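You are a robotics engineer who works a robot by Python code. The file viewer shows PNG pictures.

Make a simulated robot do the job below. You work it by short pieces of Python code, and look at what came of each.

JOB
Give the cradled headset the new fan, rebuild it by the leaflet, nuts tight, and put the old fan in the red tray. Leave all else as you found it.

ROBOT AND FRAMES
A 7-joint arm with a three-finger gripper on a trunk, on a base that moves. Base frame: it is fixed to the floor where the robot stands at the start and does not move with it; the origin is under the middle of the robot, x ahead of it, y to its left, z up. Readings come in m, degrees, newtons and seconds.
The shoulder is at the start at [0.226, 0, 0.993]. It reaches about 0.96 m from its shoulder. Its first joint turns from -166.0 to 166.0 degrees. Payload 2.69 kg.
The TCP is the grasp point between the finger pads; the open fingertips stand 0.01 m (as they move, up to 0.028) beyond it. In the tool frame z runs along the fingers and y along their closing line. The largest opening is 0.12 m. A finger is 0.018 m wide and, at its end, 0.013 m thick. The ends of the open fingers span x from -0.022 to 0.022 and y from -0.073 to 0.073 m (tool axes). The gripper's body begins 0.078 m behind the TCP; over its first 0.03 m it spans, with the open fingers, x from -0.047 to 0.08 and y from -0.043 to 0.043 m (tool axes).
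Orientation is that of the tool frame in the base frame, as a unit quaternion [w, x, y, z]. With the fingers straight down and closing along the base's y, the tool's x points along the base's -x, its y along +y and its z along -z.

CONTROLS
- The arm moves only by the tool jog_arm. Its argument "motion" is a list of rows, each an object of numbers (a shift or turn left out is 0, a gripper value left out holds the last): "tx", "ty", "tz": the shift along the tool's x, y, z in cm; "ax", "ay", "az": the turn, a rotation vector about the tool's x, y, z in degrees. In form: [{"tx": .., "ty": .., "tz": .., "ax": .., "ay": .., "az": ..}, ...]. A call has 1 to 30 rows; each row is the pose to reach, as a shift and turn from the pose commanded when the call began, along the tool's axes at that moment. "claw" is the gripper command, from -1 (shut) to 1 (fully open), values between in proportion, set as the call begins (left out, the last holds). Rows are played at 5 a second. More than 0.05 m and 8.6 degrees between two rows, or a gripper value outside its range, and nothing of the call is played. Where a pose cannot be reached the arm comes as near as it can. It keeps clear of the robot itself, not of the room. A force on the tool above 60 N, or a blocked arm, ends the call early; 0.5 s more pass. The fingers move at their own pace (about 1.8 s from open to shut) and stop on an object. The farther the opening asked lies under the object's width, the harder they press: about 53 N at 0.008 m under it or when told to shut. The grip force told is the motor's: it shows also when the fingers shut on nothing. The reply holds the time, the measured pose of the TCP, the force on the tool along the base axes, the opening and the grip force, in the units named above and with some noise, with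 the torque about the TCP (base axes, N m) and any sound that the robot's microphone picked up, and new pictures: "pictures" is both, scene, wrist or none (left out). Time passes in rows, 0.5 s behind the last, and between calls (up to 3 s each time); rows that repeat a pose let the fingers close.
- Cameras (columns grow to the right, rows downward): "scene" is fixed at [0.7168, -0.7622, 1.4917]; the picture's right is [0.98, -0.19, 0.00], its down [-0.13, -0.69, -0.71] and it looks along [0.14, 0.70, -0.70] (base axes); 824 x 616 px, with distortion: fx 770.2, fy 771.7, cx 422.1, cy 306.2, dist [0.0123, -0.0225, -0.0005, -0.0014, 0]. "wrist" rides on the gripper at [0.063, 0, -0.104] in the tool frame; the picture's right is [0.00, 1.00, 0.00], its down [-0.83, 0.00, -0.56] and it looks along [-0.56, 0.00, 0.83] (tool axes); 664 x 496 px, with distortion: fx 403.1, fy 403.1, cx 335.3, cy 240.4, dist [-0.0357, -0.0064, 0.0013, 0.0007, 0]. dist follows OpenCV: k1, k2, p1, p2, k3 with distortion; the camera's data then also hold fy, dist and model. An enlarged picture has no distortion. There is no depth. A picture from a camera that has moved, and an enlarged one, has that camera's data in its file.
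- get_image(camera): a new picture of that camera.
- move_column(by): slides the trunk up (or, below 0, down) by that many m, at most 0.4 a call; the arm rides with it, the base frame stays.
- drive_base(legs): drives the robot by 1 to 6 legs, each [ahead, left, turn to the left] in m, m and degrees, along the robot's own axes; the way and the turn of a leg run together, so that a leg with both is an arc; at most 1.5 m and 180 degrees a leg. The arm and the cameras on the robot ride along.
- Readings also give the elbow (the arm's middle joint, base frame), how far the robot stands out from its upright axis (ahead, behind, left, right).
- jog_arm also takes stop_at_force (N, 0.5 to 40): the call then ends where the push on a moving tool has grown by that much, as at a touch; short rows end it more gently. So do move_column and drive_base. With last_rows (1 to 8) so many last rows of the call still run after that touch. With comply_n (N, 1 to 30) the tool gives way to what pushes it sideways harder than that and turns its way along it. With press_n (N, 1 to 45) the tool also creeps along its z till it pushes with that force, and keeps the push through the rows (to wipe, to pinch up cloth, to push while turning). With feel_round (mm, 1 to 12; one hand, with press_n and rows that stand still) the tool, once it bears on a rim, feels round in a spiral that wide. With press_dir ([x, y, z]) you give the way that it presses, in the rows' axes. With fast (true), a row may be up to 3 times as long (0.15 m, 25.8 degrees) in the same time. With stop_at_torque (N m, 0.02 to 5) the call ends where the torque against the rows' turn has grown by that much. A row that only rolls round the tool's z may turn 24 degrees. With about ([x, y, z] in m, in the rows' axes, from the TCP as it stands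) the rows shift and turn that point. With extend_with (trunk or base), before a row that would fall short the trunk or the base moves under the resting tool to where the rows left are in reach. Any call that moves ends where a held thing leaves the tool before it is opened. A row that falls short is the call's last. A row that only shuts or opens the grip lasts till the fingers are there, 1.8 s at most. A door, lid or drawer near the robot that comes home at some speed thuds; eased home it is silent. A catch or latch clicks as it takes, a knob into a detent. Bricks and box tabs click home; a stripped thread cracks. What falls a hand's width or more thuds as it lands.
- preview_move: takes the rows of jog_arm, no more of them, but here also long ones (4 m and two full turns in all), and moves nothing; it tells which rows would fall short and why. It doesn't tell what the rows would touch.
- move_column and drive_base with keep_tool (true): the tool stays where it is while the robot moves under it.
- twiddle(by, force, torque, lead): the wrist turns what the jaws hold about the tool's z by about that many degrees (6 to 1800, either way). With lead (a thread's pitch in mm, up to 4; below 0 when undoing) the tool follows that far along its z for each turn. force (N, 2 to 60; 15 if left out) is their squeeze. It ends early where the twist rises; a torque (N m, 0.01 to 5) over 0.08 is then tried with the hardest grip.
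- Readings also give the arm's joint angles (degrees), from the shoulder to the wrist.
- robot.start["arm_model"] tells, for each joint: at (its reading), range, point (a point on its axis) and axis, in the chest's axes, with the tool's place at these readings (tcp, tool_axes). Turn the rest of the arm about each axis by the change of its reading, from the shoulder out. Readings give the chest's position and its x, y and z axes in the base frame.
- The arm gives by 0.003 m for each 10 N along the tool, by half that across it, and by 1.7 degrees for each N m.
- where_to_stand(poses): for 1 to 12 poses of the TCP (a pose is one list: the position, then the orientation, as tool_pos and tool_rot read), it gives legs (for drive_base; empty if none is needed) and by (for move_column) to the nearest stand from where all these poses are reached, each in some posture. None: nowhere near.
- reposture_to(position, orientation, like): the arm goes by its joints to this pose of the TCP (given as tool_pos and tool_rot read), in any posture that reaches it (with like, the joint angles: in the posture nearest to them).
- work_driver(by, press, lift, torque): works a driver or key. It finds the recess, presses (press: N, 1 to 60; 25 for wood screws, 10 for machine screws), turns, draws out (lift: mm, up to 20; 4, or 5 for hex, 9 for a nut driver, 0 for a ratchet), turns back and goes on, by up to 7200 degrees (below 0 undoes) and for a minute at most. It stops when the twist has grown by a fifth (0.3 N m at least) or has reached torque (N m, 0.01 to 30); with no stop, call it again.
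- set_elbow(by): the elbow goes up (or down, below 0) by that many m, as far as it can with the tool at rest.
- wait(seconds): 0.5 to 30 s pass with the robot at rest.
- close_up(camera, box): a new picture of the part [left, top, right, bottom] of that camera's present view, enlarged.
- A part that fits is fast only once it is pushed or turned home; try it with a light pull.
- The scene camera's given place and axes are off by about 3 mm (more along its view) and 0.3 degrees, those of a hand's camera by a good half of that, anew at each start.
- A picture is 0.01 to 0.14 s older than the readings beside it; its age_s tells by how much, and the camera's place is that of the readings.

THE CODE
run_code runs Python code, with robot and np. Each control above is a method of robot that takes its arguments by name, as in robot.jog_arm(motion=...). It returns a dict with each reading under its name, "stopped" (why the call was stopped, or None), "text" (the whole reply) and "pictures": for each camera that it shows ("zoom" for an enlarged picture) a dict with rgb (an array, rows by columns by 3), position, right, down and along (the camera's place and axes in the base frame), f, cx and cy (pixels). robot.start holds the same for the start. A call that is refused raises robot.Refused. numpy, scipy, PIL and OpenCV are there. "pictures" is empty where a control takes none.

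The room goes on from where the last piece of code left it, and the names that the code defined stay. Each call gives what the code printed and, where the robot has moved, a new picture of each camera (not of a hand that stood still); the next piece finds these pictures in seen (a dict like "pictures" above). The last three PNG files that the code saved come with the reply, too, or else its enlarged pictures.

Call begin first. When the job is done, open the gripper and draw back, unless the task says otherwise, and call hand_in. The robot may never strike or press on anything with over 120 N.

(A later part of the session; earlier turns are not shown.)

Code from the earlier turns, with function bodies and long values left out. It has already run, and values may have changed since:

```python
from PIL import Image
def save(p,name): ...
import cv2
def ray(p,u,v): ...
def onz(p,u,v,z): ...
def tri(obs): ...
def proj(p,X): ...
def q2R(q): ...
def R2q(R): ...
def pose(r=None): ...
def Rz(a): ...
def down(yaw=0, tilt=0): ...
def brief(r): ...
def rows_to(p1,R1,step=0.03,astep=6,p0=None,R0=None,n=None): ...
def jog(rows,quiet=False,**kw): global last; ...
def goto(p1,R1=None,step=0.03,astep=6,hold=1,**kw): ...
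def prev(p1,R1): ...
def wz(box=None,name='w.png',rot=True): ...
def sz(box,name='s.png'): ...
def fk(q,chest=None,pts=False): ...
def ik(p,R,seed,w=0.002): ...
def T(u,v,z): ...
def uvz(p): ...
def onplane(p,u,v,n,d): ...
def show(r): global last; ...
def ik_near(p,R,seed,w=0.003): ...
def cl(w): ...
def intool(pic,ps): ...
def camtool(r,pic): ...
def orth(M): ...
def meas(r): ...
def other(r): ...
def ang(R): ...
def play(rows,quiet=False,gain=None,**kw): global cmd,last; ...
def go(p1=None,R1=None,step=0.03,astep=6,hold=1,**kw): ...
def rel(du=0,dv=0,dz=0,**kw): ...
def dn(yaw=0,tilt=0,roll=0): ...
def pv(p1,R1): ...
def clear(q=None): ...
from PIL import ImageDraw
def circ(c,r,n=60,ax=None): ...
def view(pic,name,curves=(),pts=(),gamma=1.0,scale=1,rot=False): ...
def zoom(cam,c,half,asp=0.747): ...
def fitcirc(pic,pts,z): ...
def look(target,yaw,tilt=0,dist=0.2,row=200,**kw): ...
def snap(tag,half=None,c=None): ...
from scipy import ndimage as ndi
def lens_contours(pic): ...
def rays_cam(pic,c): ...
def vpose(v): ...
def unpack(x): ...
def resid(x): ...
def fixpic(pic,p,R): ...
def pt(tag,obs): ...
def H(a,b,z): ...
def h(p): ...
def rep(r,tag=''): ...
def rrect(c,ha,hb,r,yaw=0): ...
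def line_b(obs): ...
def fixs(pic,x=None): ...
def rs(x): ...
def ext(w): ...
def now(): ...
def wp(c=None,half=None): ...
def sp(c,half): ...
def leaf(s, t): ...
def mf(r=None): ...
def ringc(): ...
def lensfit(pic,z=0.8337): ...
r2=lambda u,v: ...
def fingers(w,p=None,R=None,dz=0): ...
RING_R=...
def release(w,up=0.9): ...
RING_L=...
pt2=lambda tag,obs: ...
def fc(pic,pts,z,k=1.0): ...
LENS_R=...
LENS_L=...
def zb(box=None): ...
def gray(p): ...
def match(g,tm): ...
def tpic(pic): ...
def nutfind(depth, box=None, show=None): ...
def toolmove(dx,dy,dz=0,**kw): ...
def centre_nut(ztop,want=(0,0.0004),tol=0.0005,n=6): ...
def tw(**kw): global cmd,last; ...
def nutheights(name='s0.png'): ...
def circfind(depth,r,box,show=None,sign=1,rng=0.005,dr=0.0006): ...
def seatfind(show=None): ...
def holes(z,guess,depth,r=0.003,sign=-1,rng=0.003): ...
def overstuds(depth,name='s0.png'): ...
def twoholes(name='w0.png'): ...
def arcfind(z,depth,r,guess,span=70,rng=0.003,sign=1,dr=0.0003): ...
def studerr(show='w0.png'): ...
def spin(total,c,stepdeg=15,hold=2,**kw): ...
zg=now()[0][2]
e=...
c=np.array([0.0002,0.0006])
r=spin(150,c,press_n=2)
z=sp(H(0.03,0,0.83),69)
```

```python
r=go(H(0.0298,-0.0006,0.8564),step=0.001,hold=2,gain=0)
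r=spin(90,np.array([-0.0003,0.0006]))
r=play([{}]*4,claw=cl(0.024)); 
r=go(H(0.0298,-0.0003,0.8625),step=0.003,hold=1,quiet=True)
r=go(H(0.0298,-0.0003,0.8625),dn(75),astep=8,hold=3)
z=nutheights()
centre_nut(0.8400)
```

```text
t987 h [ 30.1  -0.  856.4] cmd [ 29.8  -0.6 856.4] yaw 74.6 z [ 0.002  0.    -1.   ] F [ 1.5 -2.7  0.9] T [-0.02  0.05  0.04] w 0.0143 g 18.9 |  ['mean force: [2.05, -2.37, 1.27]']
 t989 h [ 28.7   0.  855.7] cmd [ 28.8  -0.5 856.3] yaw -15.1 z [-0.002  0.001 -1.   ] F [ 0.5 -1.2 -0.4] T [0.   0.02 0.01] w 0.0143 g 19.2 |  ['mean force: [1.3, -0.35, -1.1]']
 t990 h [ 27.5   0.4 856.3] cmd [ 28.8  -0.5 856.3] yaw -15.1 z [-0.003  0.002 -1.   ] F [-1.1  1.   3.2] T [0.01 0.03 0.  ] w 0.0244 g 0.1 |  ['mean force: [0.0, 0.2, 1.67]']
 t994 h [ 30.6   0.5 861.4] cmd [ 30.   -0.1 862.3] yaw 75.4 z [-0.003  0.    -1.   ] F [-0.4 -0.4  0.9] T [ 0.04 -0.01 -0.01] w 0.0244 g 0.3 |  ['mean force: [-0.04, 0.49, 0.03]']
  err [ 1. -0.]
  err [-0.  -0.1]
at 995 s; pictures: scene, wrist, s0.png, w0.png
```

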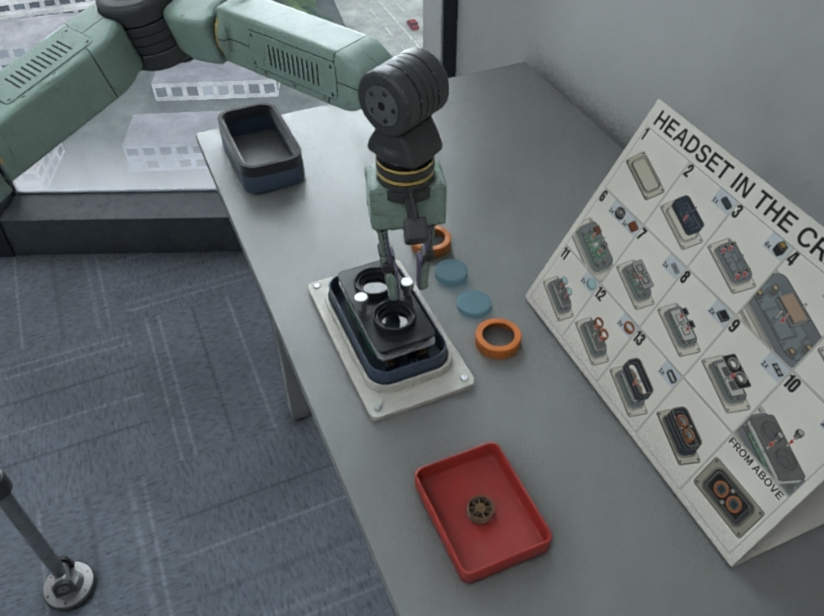

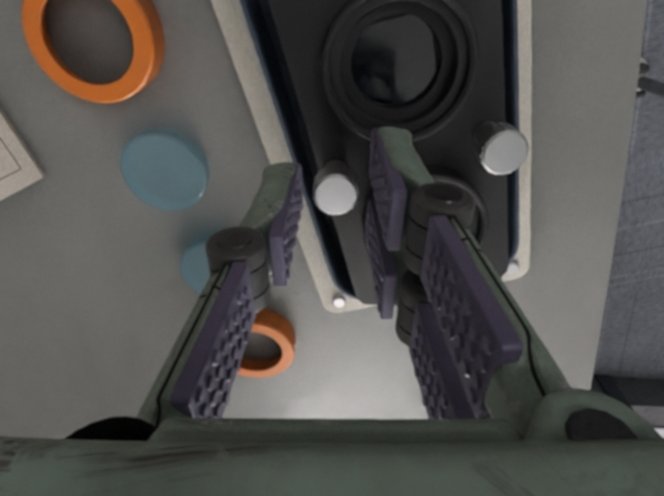

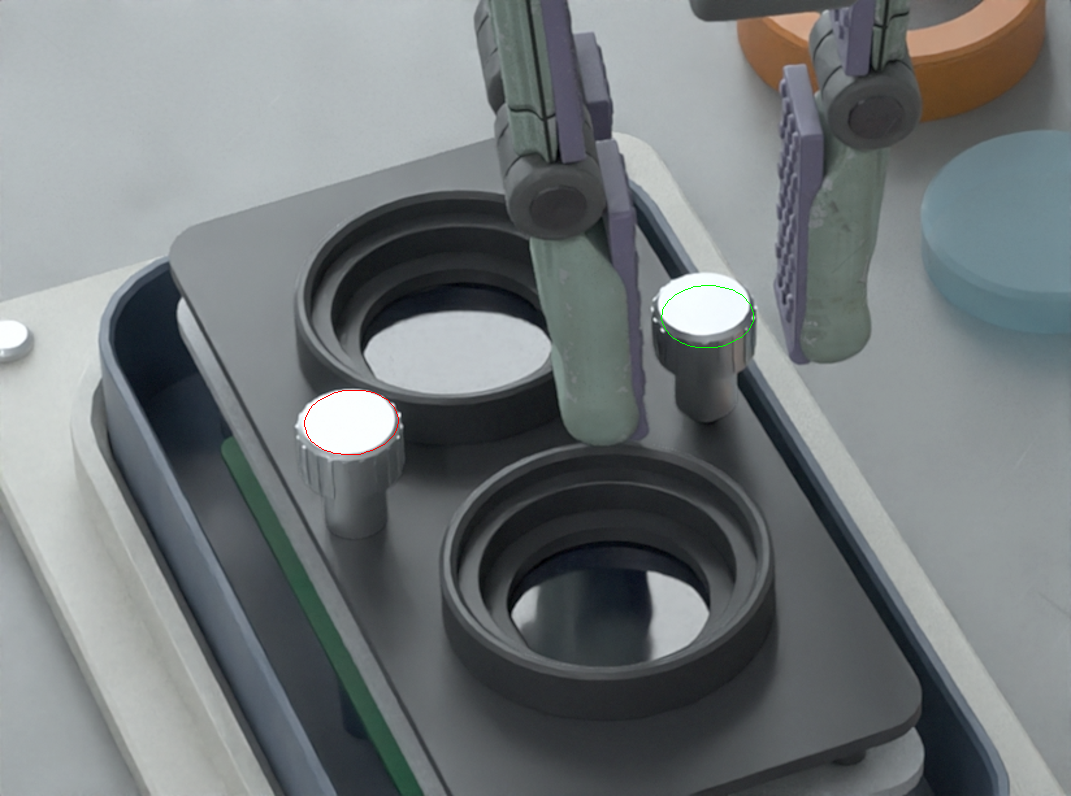

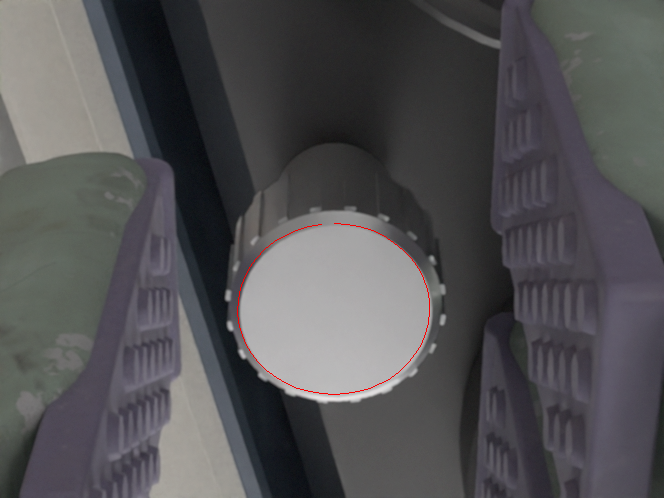

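```python
r=tw(by=1100,lead=0.8,force=20)
r=go(H(0.0298,-0.0003,0.8592),dn(75),step=0.004,hold=3)
z=nutheights()
```

```text
t1059 h [ 30.6  -0.8 857.4] cmd [ 30.6  -0.8 857.4] yaw 54.8 z [ 0.017  0.006 -1.   ] F [-0.5  0.1 -0.4] T [ 0.01 -0.01  0.01] w 0.0233 g 0.0 |  ['mean force: [-0.17, -0.17, -0.44]', 'fingers rolled: 1100.0', 'strokes: 8']
[-34.8, 103.4, 87.5, 97.1, 77.3, 90.7, 62.4]
 t1061 h [ 29.7   0.3 859. ] cmd [ 29.8  -0.2 859.2] yaw 75.1 z [-0.003  0.001 -1.   ] F [0.2 0.3 0.1] T [-0.01 -0.01  0.02] w 0.0233 g 0.1 |  ['mean force: [-0.05, 0.02, 0.46]']
at 1061 s; pictures: scene, wrist, s0.png
```

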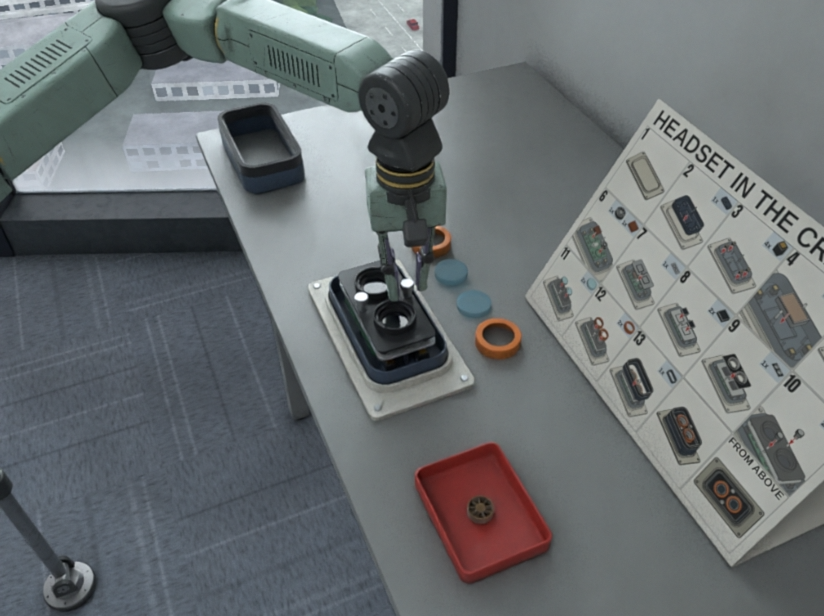

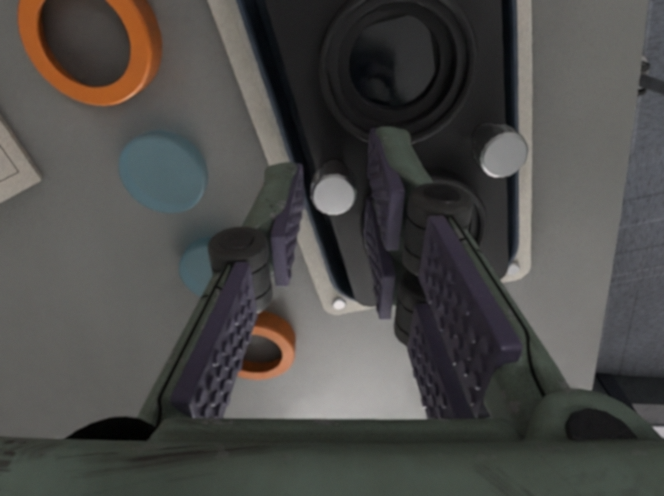

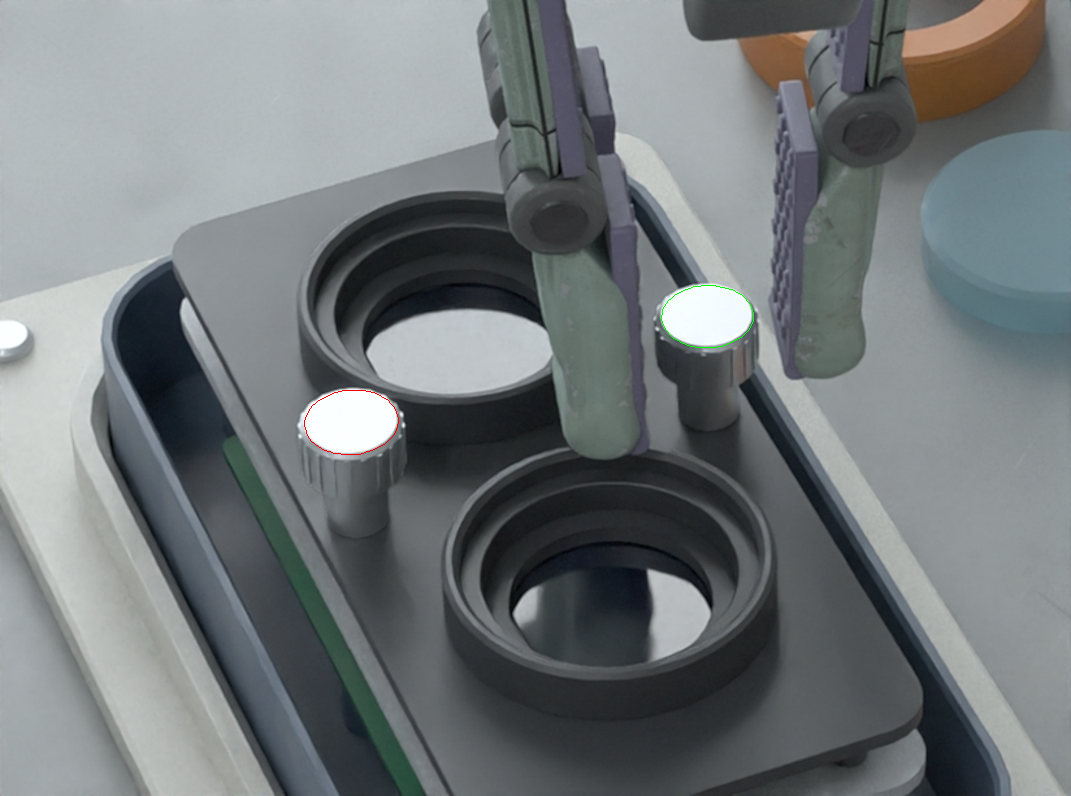

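```python
centre_nut(0.8377)
r=tw(by=500,lead=0.8,force=20)
r=rel(0,0,0.02,step=0.007,hold=0,quiet=True)
r=go(H(0.03,0,0.90),dn(90),step=0.02,hold=1)
z=nutheights()
```

```text
err [ 0.1 -1. ]
  err [ 0.2 -1. ]
  err [ 0.1 -0. ]
 t1102 h [ 30.9  -1.2 858.7] cmd [ 30.9  -1.2 858.7] yaw 125.4 z [ 0.004  0.007 -1.   ] F [ 0.5 -0.8 -0.7] T [-0.04 -0.02  0.02] w 0.022 g 0.0 | it turns too hard, or the strokes slip, at about 0.24 N m ['mean force: [0.11, 0.09, 0.01]', 'fingers rolled: 221.0', 'strokes: 6', 'stopped: it turns too hard, or the strokes slip, at about 0.24 N m']
[-34.6, 108.3, 92.0, 96.4, 72.3, 86.3, -6.4]
 t1105 h [ 29.1   1.6 898.7] cmd [ 29.8   0.3 899.7] yaw 90.0 z [-0.002 -0.001 -1.   ] F [ 0.3 -0.6 -0.4] T [-0.02  0.   -0.01] w 0.022 g 0.2 |  []
at 1105 s; pictures: scene, wrist, w0.png, s0.png
```

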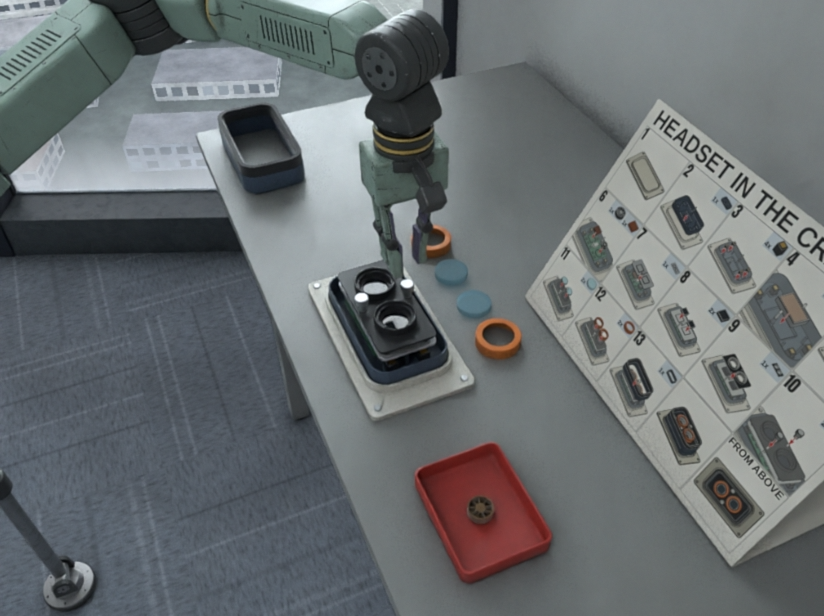

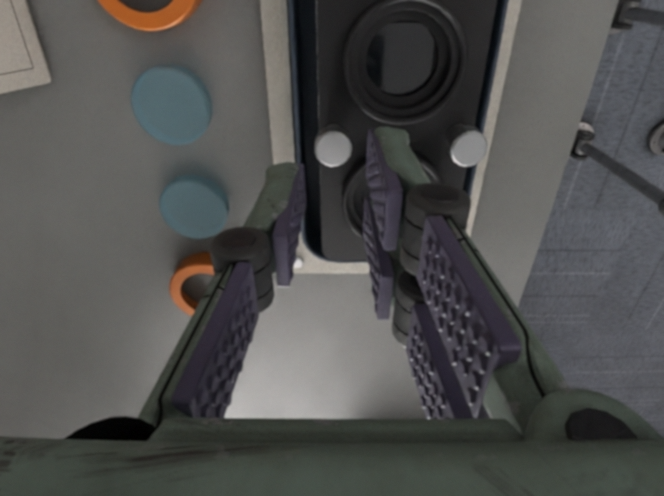

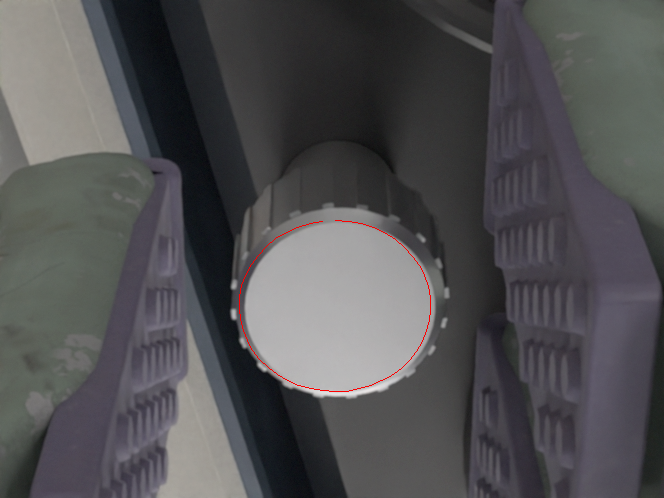

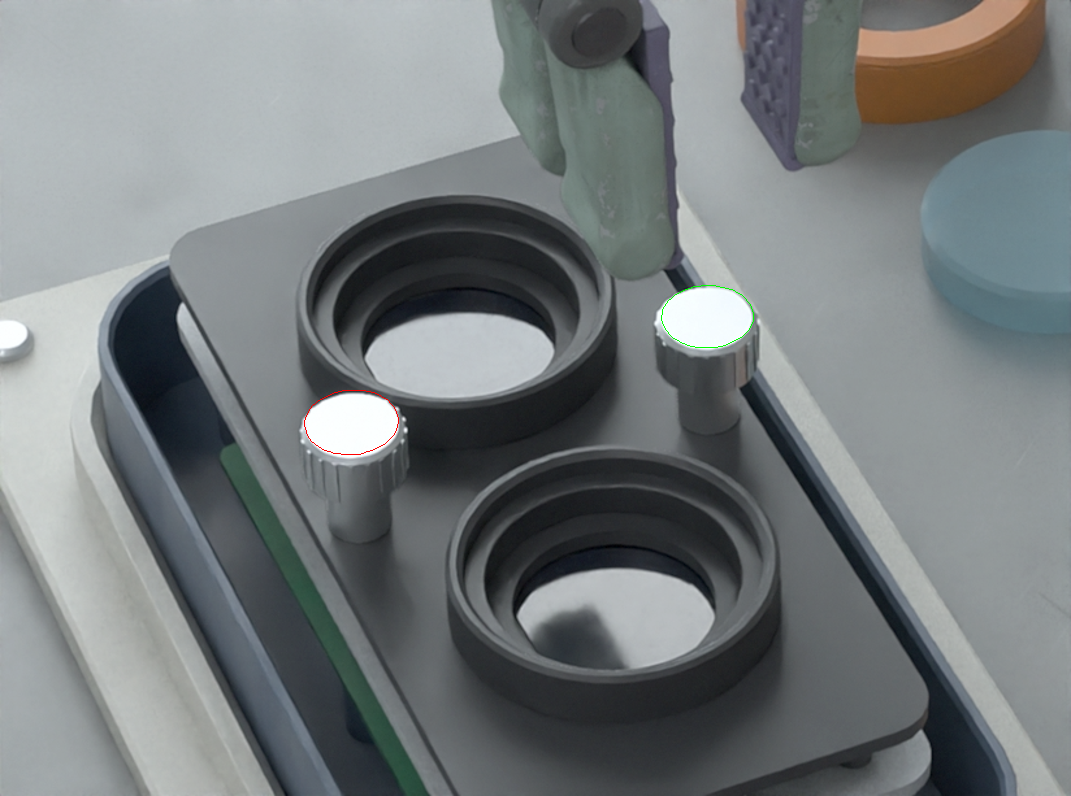

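```python
r=go(H(-0.0297,-0.0008,0.90),dn(75),step=0.02,hold=0,claw=cl(0.025),quiet=True)
r=go(H(-0.0297,-0.0008,0.8592),dn(75),step=0.006,hold=3,stop_at_force=4)
centre_nut(0.8375)
r=tw(by=90,lead=0.8,force=20)
r=rel(0,0,0.02,step=0.007,hold=0,quiet=True)
r=go(H(0.0,0,0.91),dn(90),step=0.02,hold=1)
a=robot.close_up(camera='scene',box=[520,250,700,440])['pictures']['zoom']['rgb'];Image.fromarray(a).save('l1.png')
a=robot.close_up(camera='scene',box=[650,360,824,560])['pictures']['zoom']['rgb'];Image.fromarray(a).save('l2.png')
z=nutheights()
```

```text
t1108 h [-29.8  -0.7 858.9] cmd [-29.7  -0.8 859.1] yaw 75.0 z [-0.002  0.002 -1.   ] F [-0.6 -0.3 -0.5] T [ 0.    0.01 -0.01] w 0.0253 g 0.0 |  ['mean force: [0.39, 0.04, -0.17]']
  err [0.8 0.1]
  err [-0.1 -0. ]
 t1136 h [-28.3  -1.6 858. ] cmd [-28.3  -1.6 858. ] yaw 8.1 z [ 0.002 -0.    -1.   ] F [ 0.6  0.7 -0.1] T [ 0.    0.   -0.01] w 0.0226 g 0.0 |  ['mean force: [-0.48, -0.05, 0.14]', 'fingers rolled: 90.0', 'strokes: 5']
[-39.1, 100.4, 82.8, 108.9, 77.9, 93.4, 100.9]
 t1140 h [ -1.5  -0.5 910.4] cmd [ -0.3  -0.1 910.1] yaw 89.8 z [ 0.001  0.003 -1.   ] F [-0.1  0.6  0.5] T [0.02 0.02 0.  ] w 0.0223 g 0.3 |  []
at 1140 s; pictures: scene, wrist, l1.png, l2.png, s0.png
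```

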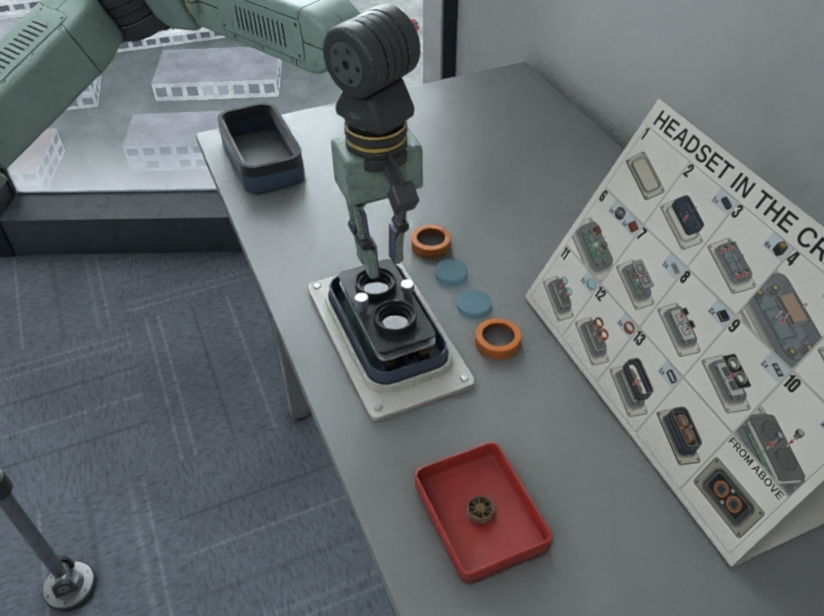

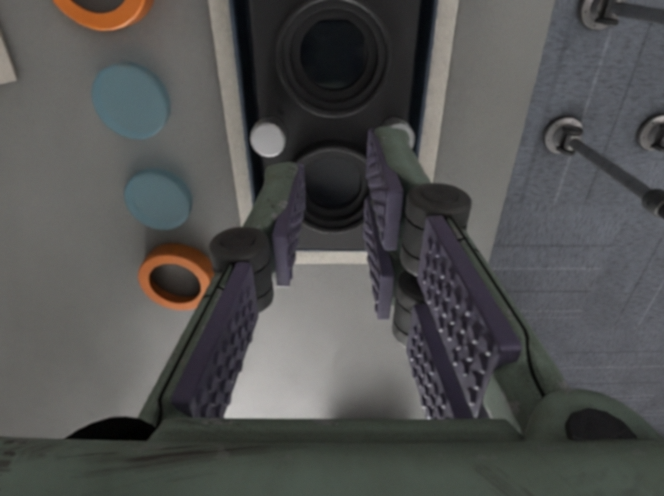

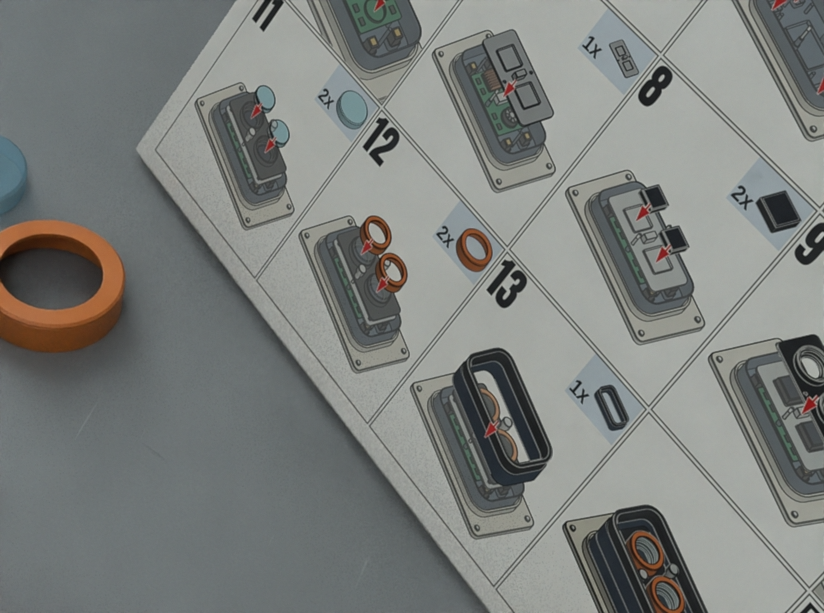

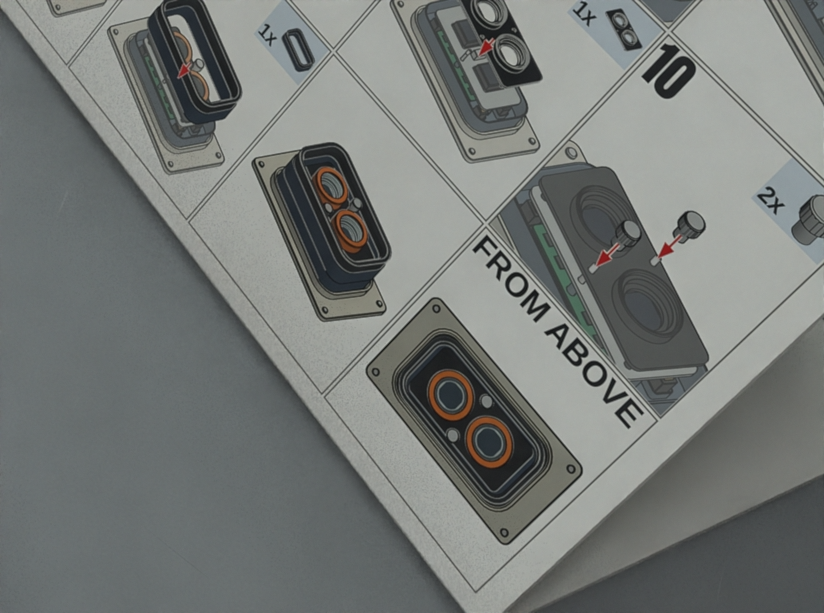

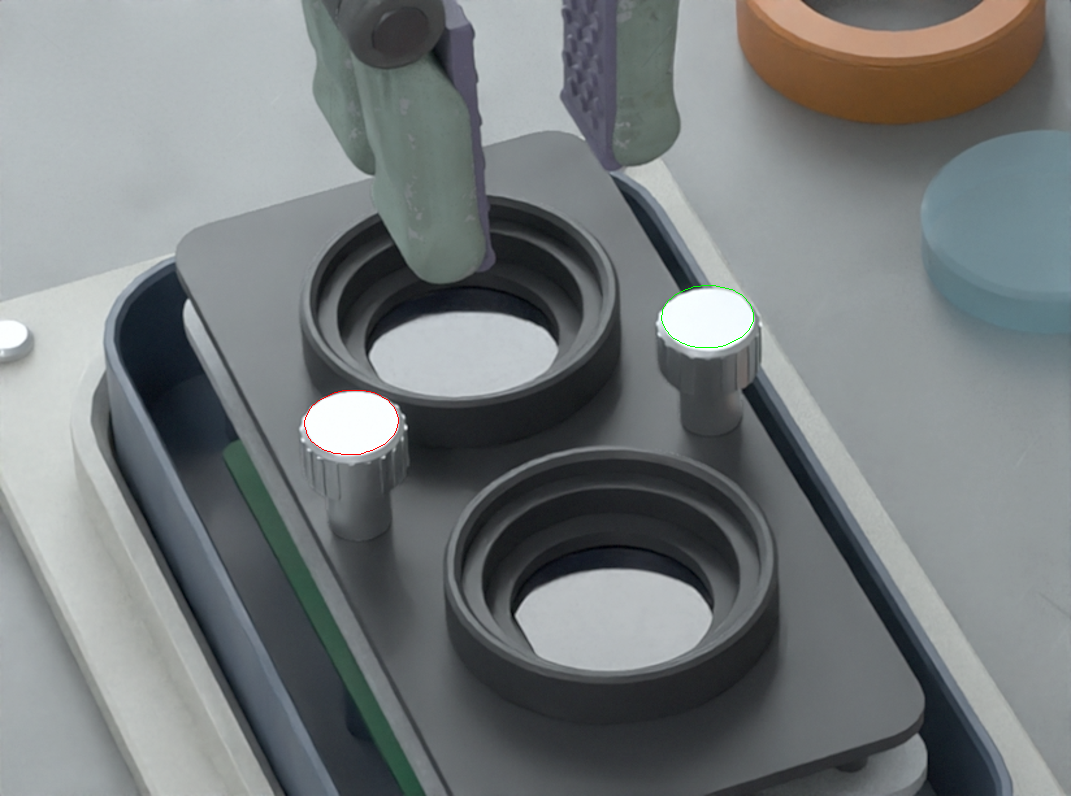

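```python
r=go(H(-0.0293,-0.0008,0.90),dn(75),step=0.02,hold=0,claw=cl(0.025),quiet=True)
r=go(H(-0.0293,-0.0008,0.8585),dn(75),step=0.006,hold=3,stop_at_force=4)
centre_nut(0.8375)
a0=zb();view(a0,'w0.png',gamma=0.7)
r=play([{}]*5,claw=cl(0.010))
for i in range(8):
    r=play([dict(az=2.0)]*3,quiet=True,gain=0); tq=uvz(r['wrist_torque']); print(i,'yaw %.1f'%ang(meas(r)[1]),tq.round(2),mf(r).round(1),r['width'],r['grip_force'],other(r))
    if abs(tq[2])>0.15: break
a1=zb();view(a1,'w1.png',gamma=0.7)
```

```text
t1144 h [-29.5  -0.3 859. ] cmd [-29.3  -0.7 858.6] yaw 74.9 z [ 0.004  0.002 -1.   ] F [ 0.2  0.3 -0.3] T [-0.01  0.   -0.02] w 0.0252 g 0.7 |  ['mean force: [0.02, -0.06, 0.07]']
  err [ 0.9 -0.1]
  err [ 0.1 -0.3]
 t1146 h [-30.   -1.1 858.5] cmd [-29.6  -1.4 858.6] yaw 75.1 z [ 0.003 -0.002 -1.   ] F [-0.9  0.2  0.1] T [ 0.04 -0.01  0.06] w 0.0147 g 24.9 |  ['mean force: [-0.2, 0.01, -0.2]']
0 yaw 73.3 [ 0.   -0.03  0.12] [0.2 0.5 0.5] 0.0147 25.0 ['mean force: [0.04, 0.56, 0.53]']
1 yaw 71.2 [ 0.03 -0.01  0.11] [-0.1  0.3  0. ] 0.0147 25.4 ['mean force: [-0.17, 0.3, 0.04]']
2 yaw 69.0 [-0.01 -0.01  0.07] [ 0.1  0.2 -0.2] 0.0147 26.1 ['mean force: [0.03, 0.18, -0.17]']
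3 yaw 67.2 [ 0.01 -0.01  0.14] [-0.1  0.6 -0. ] 0.0147 25.2 ['mean force: [-0.2, 0.58, -0.04]']
4 yaw 65.4 [ 0.01 -0.06  0.11] [ 2.2 -0.9 -0.3] 0.0147 25.2 ['mean force: [2.35, -0.36, -0.33]']
5 yaw 63.0 [ 0.05 -0.05  0.11] [1.3 2.1 0.4] 0.0147 25.2 ['mean force: [0.8, 2.34, 0.35]']
6 yaw 61.1 [ 0.04 -0.01  0.09] [1.2 2.3 0.2] 0.0147 25.3 ['mean force: [0.63, 2.53, 0.17]']
7 yaw 59.2 [ 0.02 -0.    0.09] [ 1.1  1.  -0.1] 0.0147 24.7 ['mean force: [0.86, 1.25, -0.12]']
at 1152 s; pictures: scene, wrist, w0.png, w1.png
```

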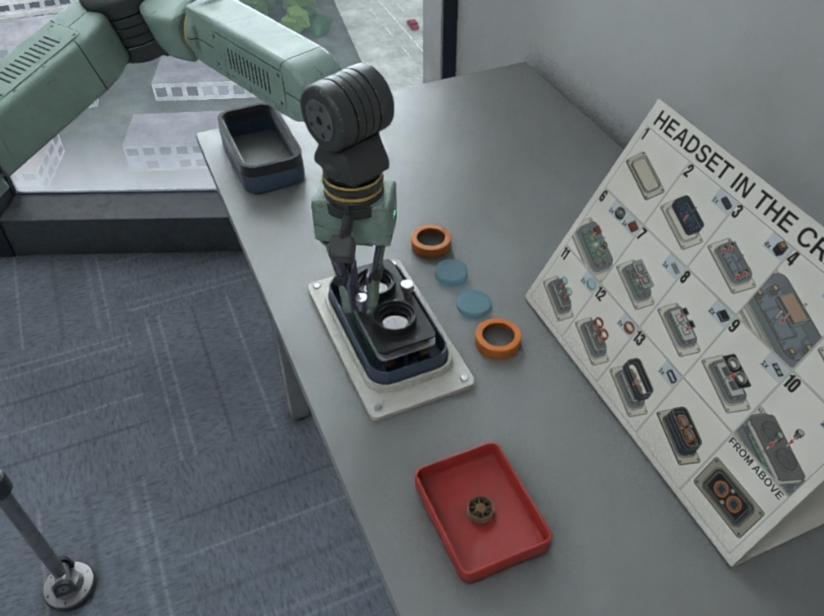

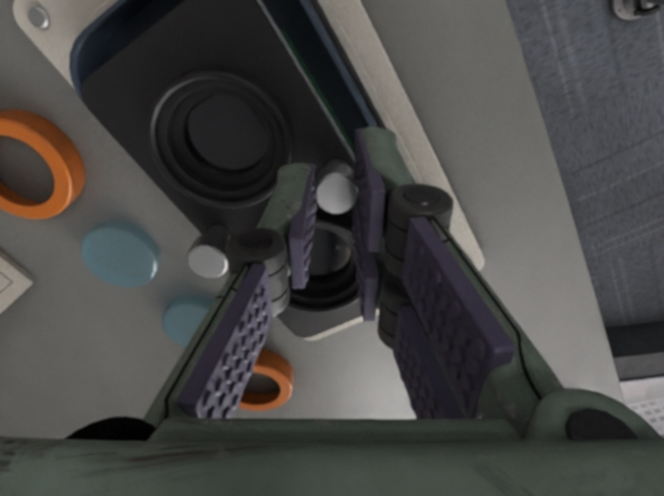

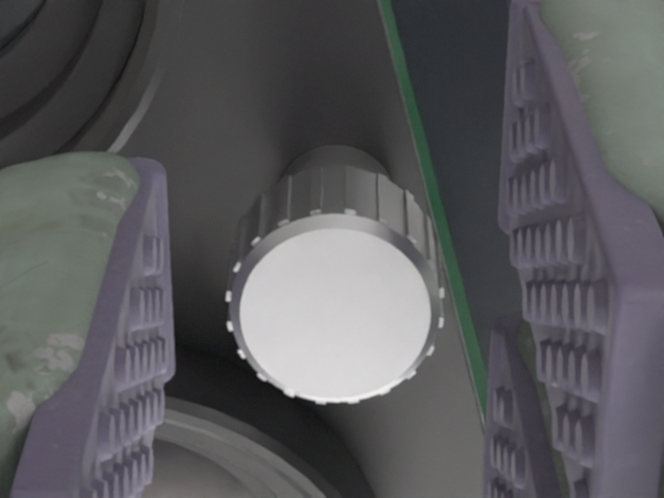

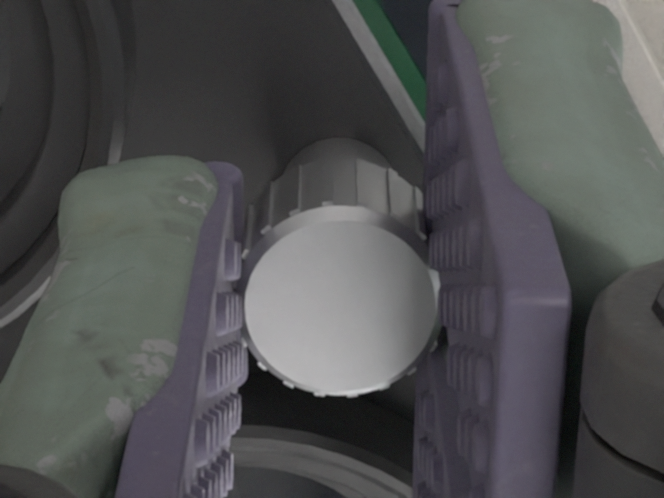

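```python
r=play([dict(az=-2.0)]*2,quiet=True,gain=0)
release(0.025,up=0.90)
print({k:(type(v)) for k,v in LENS_R.items()})
for D in (LENS_R,LENS_L,RING_R,RING_L):
    print({k:((h(v[0])*1000).round(1),round(ang(v[1]),1)) for k,v in D.items() if isinstance(v,(tuple,list)) and len(v)==2})
view(LENS_R['pic0'],'w0.png',gamma=0.7);view(LENS_R['pic1'],'w1.png',gamma=0.7)
```

```text
{'cmd': <class 'tuple'>, 'meas': <class 'tuple'>, 'w': <class 'float'>, 'pic0': <class 'dict'>, 'pic1': <class 'dict'>, 'put': <class 'tuple'>}
{'cmd': (array([ -0.1, -33.5, 856. ]), np.float64(102.9)), 'meas': (array([ -0.7, -33.9, 856.3]), np.float64(102.8)), 'put': (array([125.4,   0.2, 793.1]), np.float64(102.9))}
{'cmd': (array([ -0.1,  32.4, 855.6]), np.float64(77.1)), 'meas': (array([ -0.4,  32.3, 855.2]), np.float64(77.0)), 'put': (array([124.4,  69.6, 791.9]), np.float64(77.0))}
{'cmd': (array([  0.3, -33. , 849.7]), np.float64(103.0)), 'meas': (array([ -0.1, -33. , 850.3]), np.float64(103.0)), 'put': (array([123.9, -70.6, 790.4]), np.float64(103.0))}
{'cmd': (array([  0.6,  33.4, 849.8]), np.float64(77.0)), 'meas': (array([  1.1,  34.2, 850.5]), np.float64(77.0)), 'put': (array([125.3, 140.9, 789.4]), np.float64(77.0))}
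at 1155 s; pictures: scene, wrist, w0.png, w1.png
```

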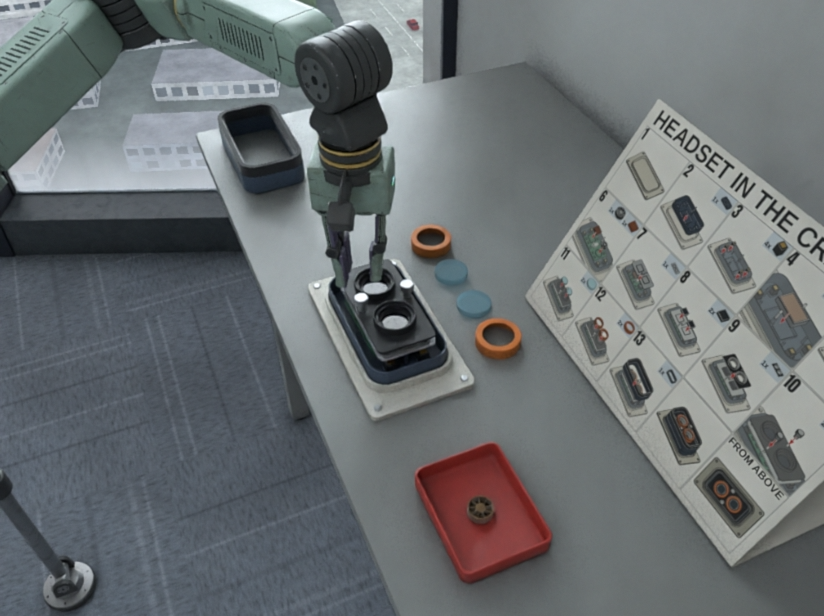

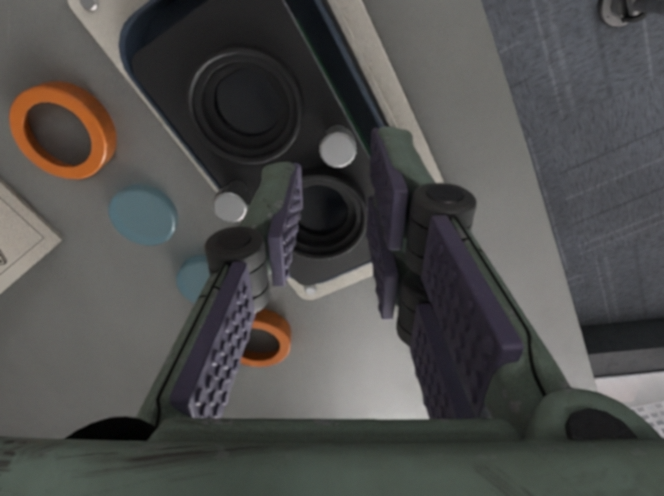

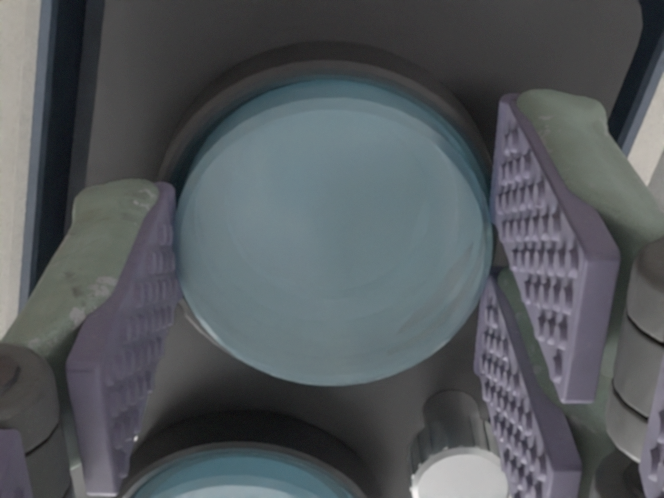

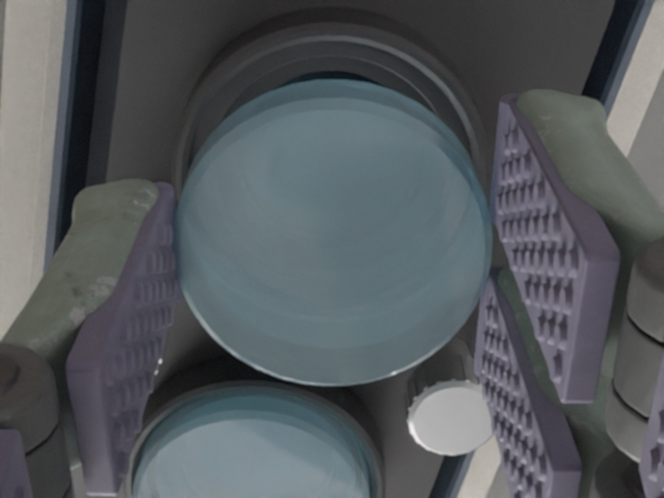

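```python
r=go(H(0,-0.033,0.89),dn(103),step=0.02,hold=0,claw=cl(0.06),quiet=True)
r=go(H(0,-0.033,0.872),dn(103),step=0.006,hold=3)
LB=[235,105,435,255]
def unwarp(pic,depth,c=(0,0),half=0.04,res=0.0001):
    # tool frame ortho view at tool depth; picture up = +x, right = +y
    z=tpic(pic);n=int(2*half/res)
    X,Y=np.meshgrid(c[0]+half-np.arange(n)*res,c[1]-half+np.arange(n)*res,indexing='ij')
    q=proj(z,np.c_[X.ravel(),Y.ravel(),np.full(X.size,depth)])
    return cv2.remap(np.asarray(z['rgb']),q[:,0].reshape(n,n).astype(np.float32),q[:,1].reshape(n,n).astype(np.float32),cv2.INTER_LINEAR)
z=zb(LB)
u=unwarp(z,now()[0][2]-0.827)
im=Image.fromarray(((u/255.)**0.55*255).astype(np.uint8));d=ImageDraw.Draw(im)
for k in range(0,800,50): d.line([(k,395),(k,405)],fill='red');d.line([(395,k),(405,k)],fill='red')
im.save('w0.png')
s=sp(H(0,0,0.83),69)
view(s,'s0.png',gamma=0.7,scale=1.3,curves=[circ(H(0,-0.033,0.827),0.025),circ(H(0,0.033,0.827),0.025)])
```

```text
t1158 h [ -0.5 -33.1 871.3] cmd [ -0.1 -33.  871.9] yaw 102.8 z [-0.002  0.002 -1.   ] F [ 0.2  0.4 -1.3] T [-0.03  0.01 -0.02] w 0.0595 g 0.1 |  ['mean force: [-0.1, 0.09, -0.3]']
at 1158 s; pictures: scene, wrist, w0.png, s0.png
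```

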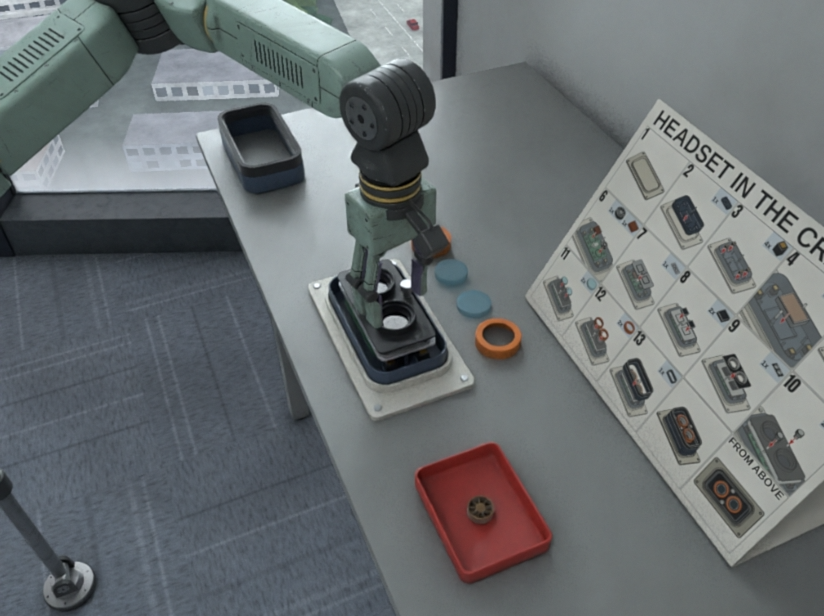

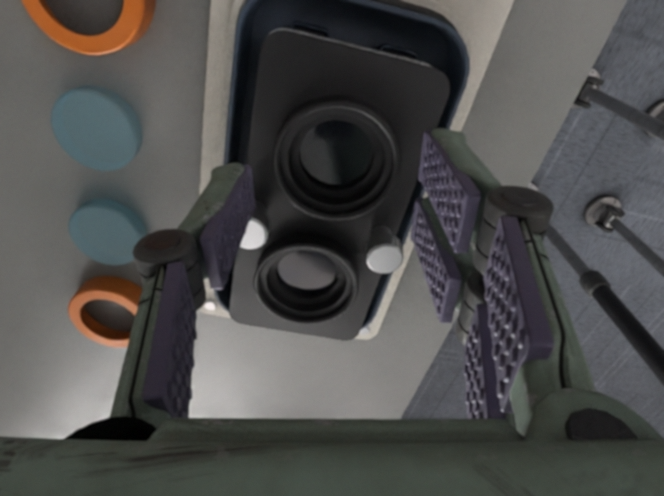

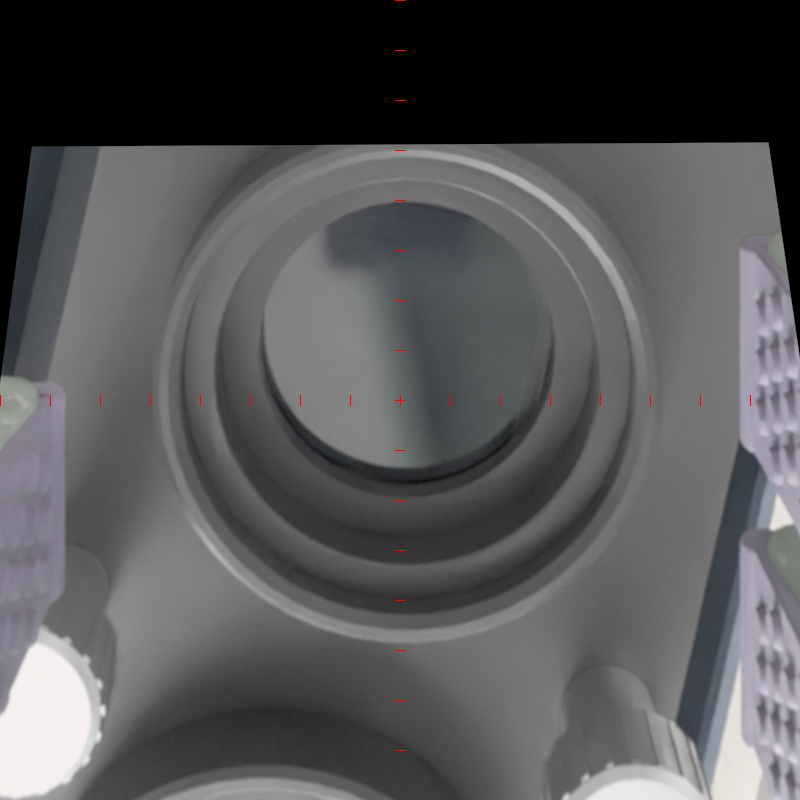

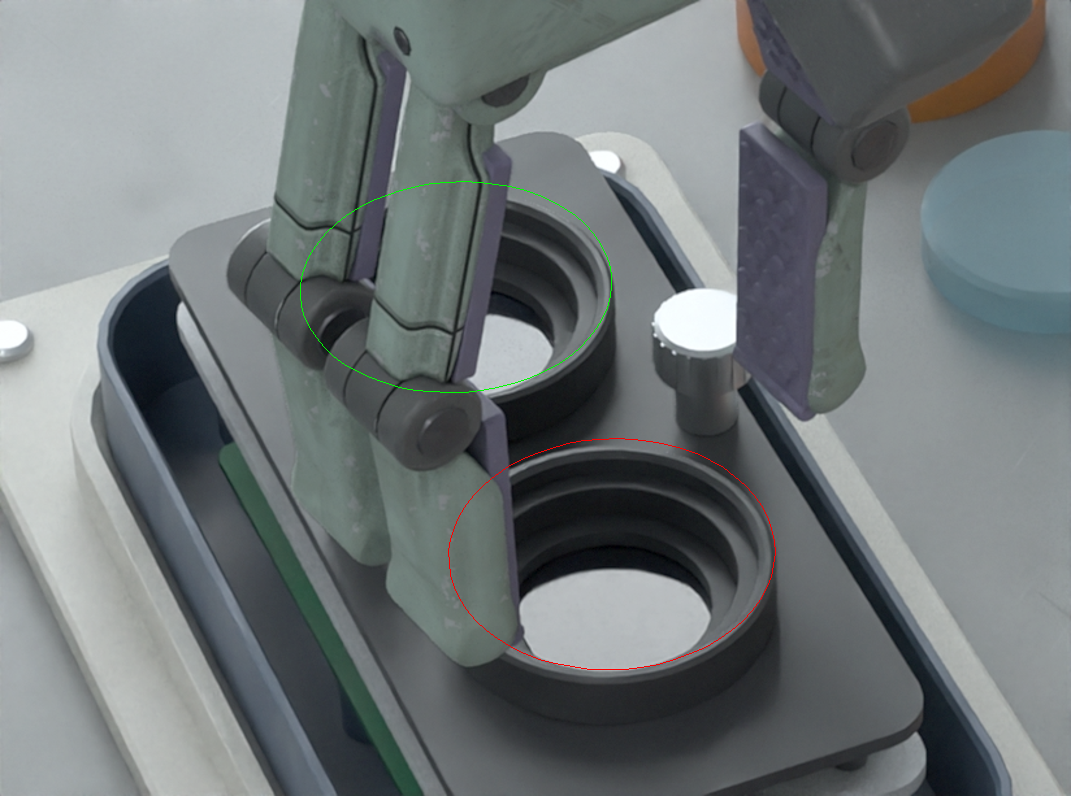

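```python
LB=[235,85,435,235]
def rimfind(z,depth,r=0.0242,span=180,rng=0.003,guess=(0,0),dr=0.0008,fitr=False):
    z=tpic(z);g=np.log(ndi.gaussian_filter(gray(z),1.0)+10);t=np.radians(np.linspace(-span,span,90))
    def C(x,y,rr): return np.c_[x+rr*np.cos(t),y+rr*np.sin(t),np.full(len(t),depth)]
    def score(x,y,r):
        m,a,b=[ndi.map_coordinates(g,proj(z,C(x,y,rr))[:,::-1].T,order=1,mode='nearest') for rr in (r,r-dr,r+dr)]
        d=np.minimum(m-a,m-b)+0.5*(2*m-a-b)
        return np.mean(np.sign(d)*np.sqrt(np.abs(d)))
    rs=r+np.arange(-0.0006,0.00061,0.0002) if fitr else [r]
    best=max((score(x,y,rr),x,y,rr) for rr in rs for x in guess[0]+np.arange(-rng,rng+1e-4,0.0003) for y in guess[1]+np.arange(-rng,rng+1e-4,0.0003))
    rs=best[3]+np.arange(-0.0001,0.00011,0.0001) if fitr else [r]
    best=max((score(x,y,rr),x,y,rr) for rr in rs for x in best[1]+np.arange(-0.0003,0.00031,0.0001) for y in best[2]+np.arange(-0.0003,0.00031,0.0001))
    return np.array(best[1:3]),best[3],C(*best[1:])
def toworld(c,depth):
    p,R=now();return p+R@np.array([c[0],c[1],depth])
BAR={}
z=zb(LB);dep=now()[0][2]-0.8265
c,rr,cv=rimfind(z,dep,fitr=True);print(c*1000,rr,h(toworld(c,dep))*1000);BAR['R']=toworld(c,dep)
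view(tpic(z),'w0.png',gamma=0.6,curves=[cv])
r=go(H(0,0.033,0.872),dn(77),step=0.02,hold=3)
z=zb(LB);dep=now()[0][2]-0.8265
c,rr,cv=rimfind(z,dep,fitr=True);print(c*1000,rr,h(toworld(c,dep))*1000);BAR['L']=toworld(c,dep)
view(tpic(z),'w1.png',gamma=0.6,curves=[cv])
r=go(H(0,0.033,0.885),step=0.02,hold=0,quiet=True)
pl=LENS_L['put'][0]
r=go(np.r_[pl[:2],0.885],dn(77),step=0.03,hold=0,quiet=True)
r=go(np.r_[pl[:2],0.805],dn(77),step=0.02,hold=3)
z=zb(LB)
u=unwarp(z,now()[0][2]-0.767)
im=Image.fromarray(((u/255.)**0.7*255).astype(np.uint8));d=ImageDraw.Draw(im)
for k in range(0,800,50): d.line([(k,395),(k,405)],fill='red');d.line([(395,k),(405,k)],fill='red')
im.save('w2.png')
```

```text
[0.3 0.4] 0.0243 [ -0.6836 -33.381  826.5   ]
 t1160 h [ -0.4  33.3 872.5] cmd [ -0.1  33.1 872.1] yaw 77.2 z [ 0.002 -0.005 -1.   ] F [0.9 0.6 0.2] T [-0.06 -0.02 -0.02] w 0.0595 g 0.3 |  ['mean force: [-0.01, -0.13, -0.13]']
[0.3 1.3] 0.024399999999999998 [ -1.5138  33.0145 826.499 ]
 t1164 h [124.9  71.1 805.2] cmd [124.5  69.9 805. ] yaw 76.9 z [ 0.002 -0.002 -1.   ] F [-0.5  0.5 -0.2] T [-0.02  0.02 -0.01] w 0.0595 g 0.1 |  ['mean force: [0.14, 0.14, -0.04]']
at 1164 s; pictures: scene, wrist, w0.png, w1.png, w2.png
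```

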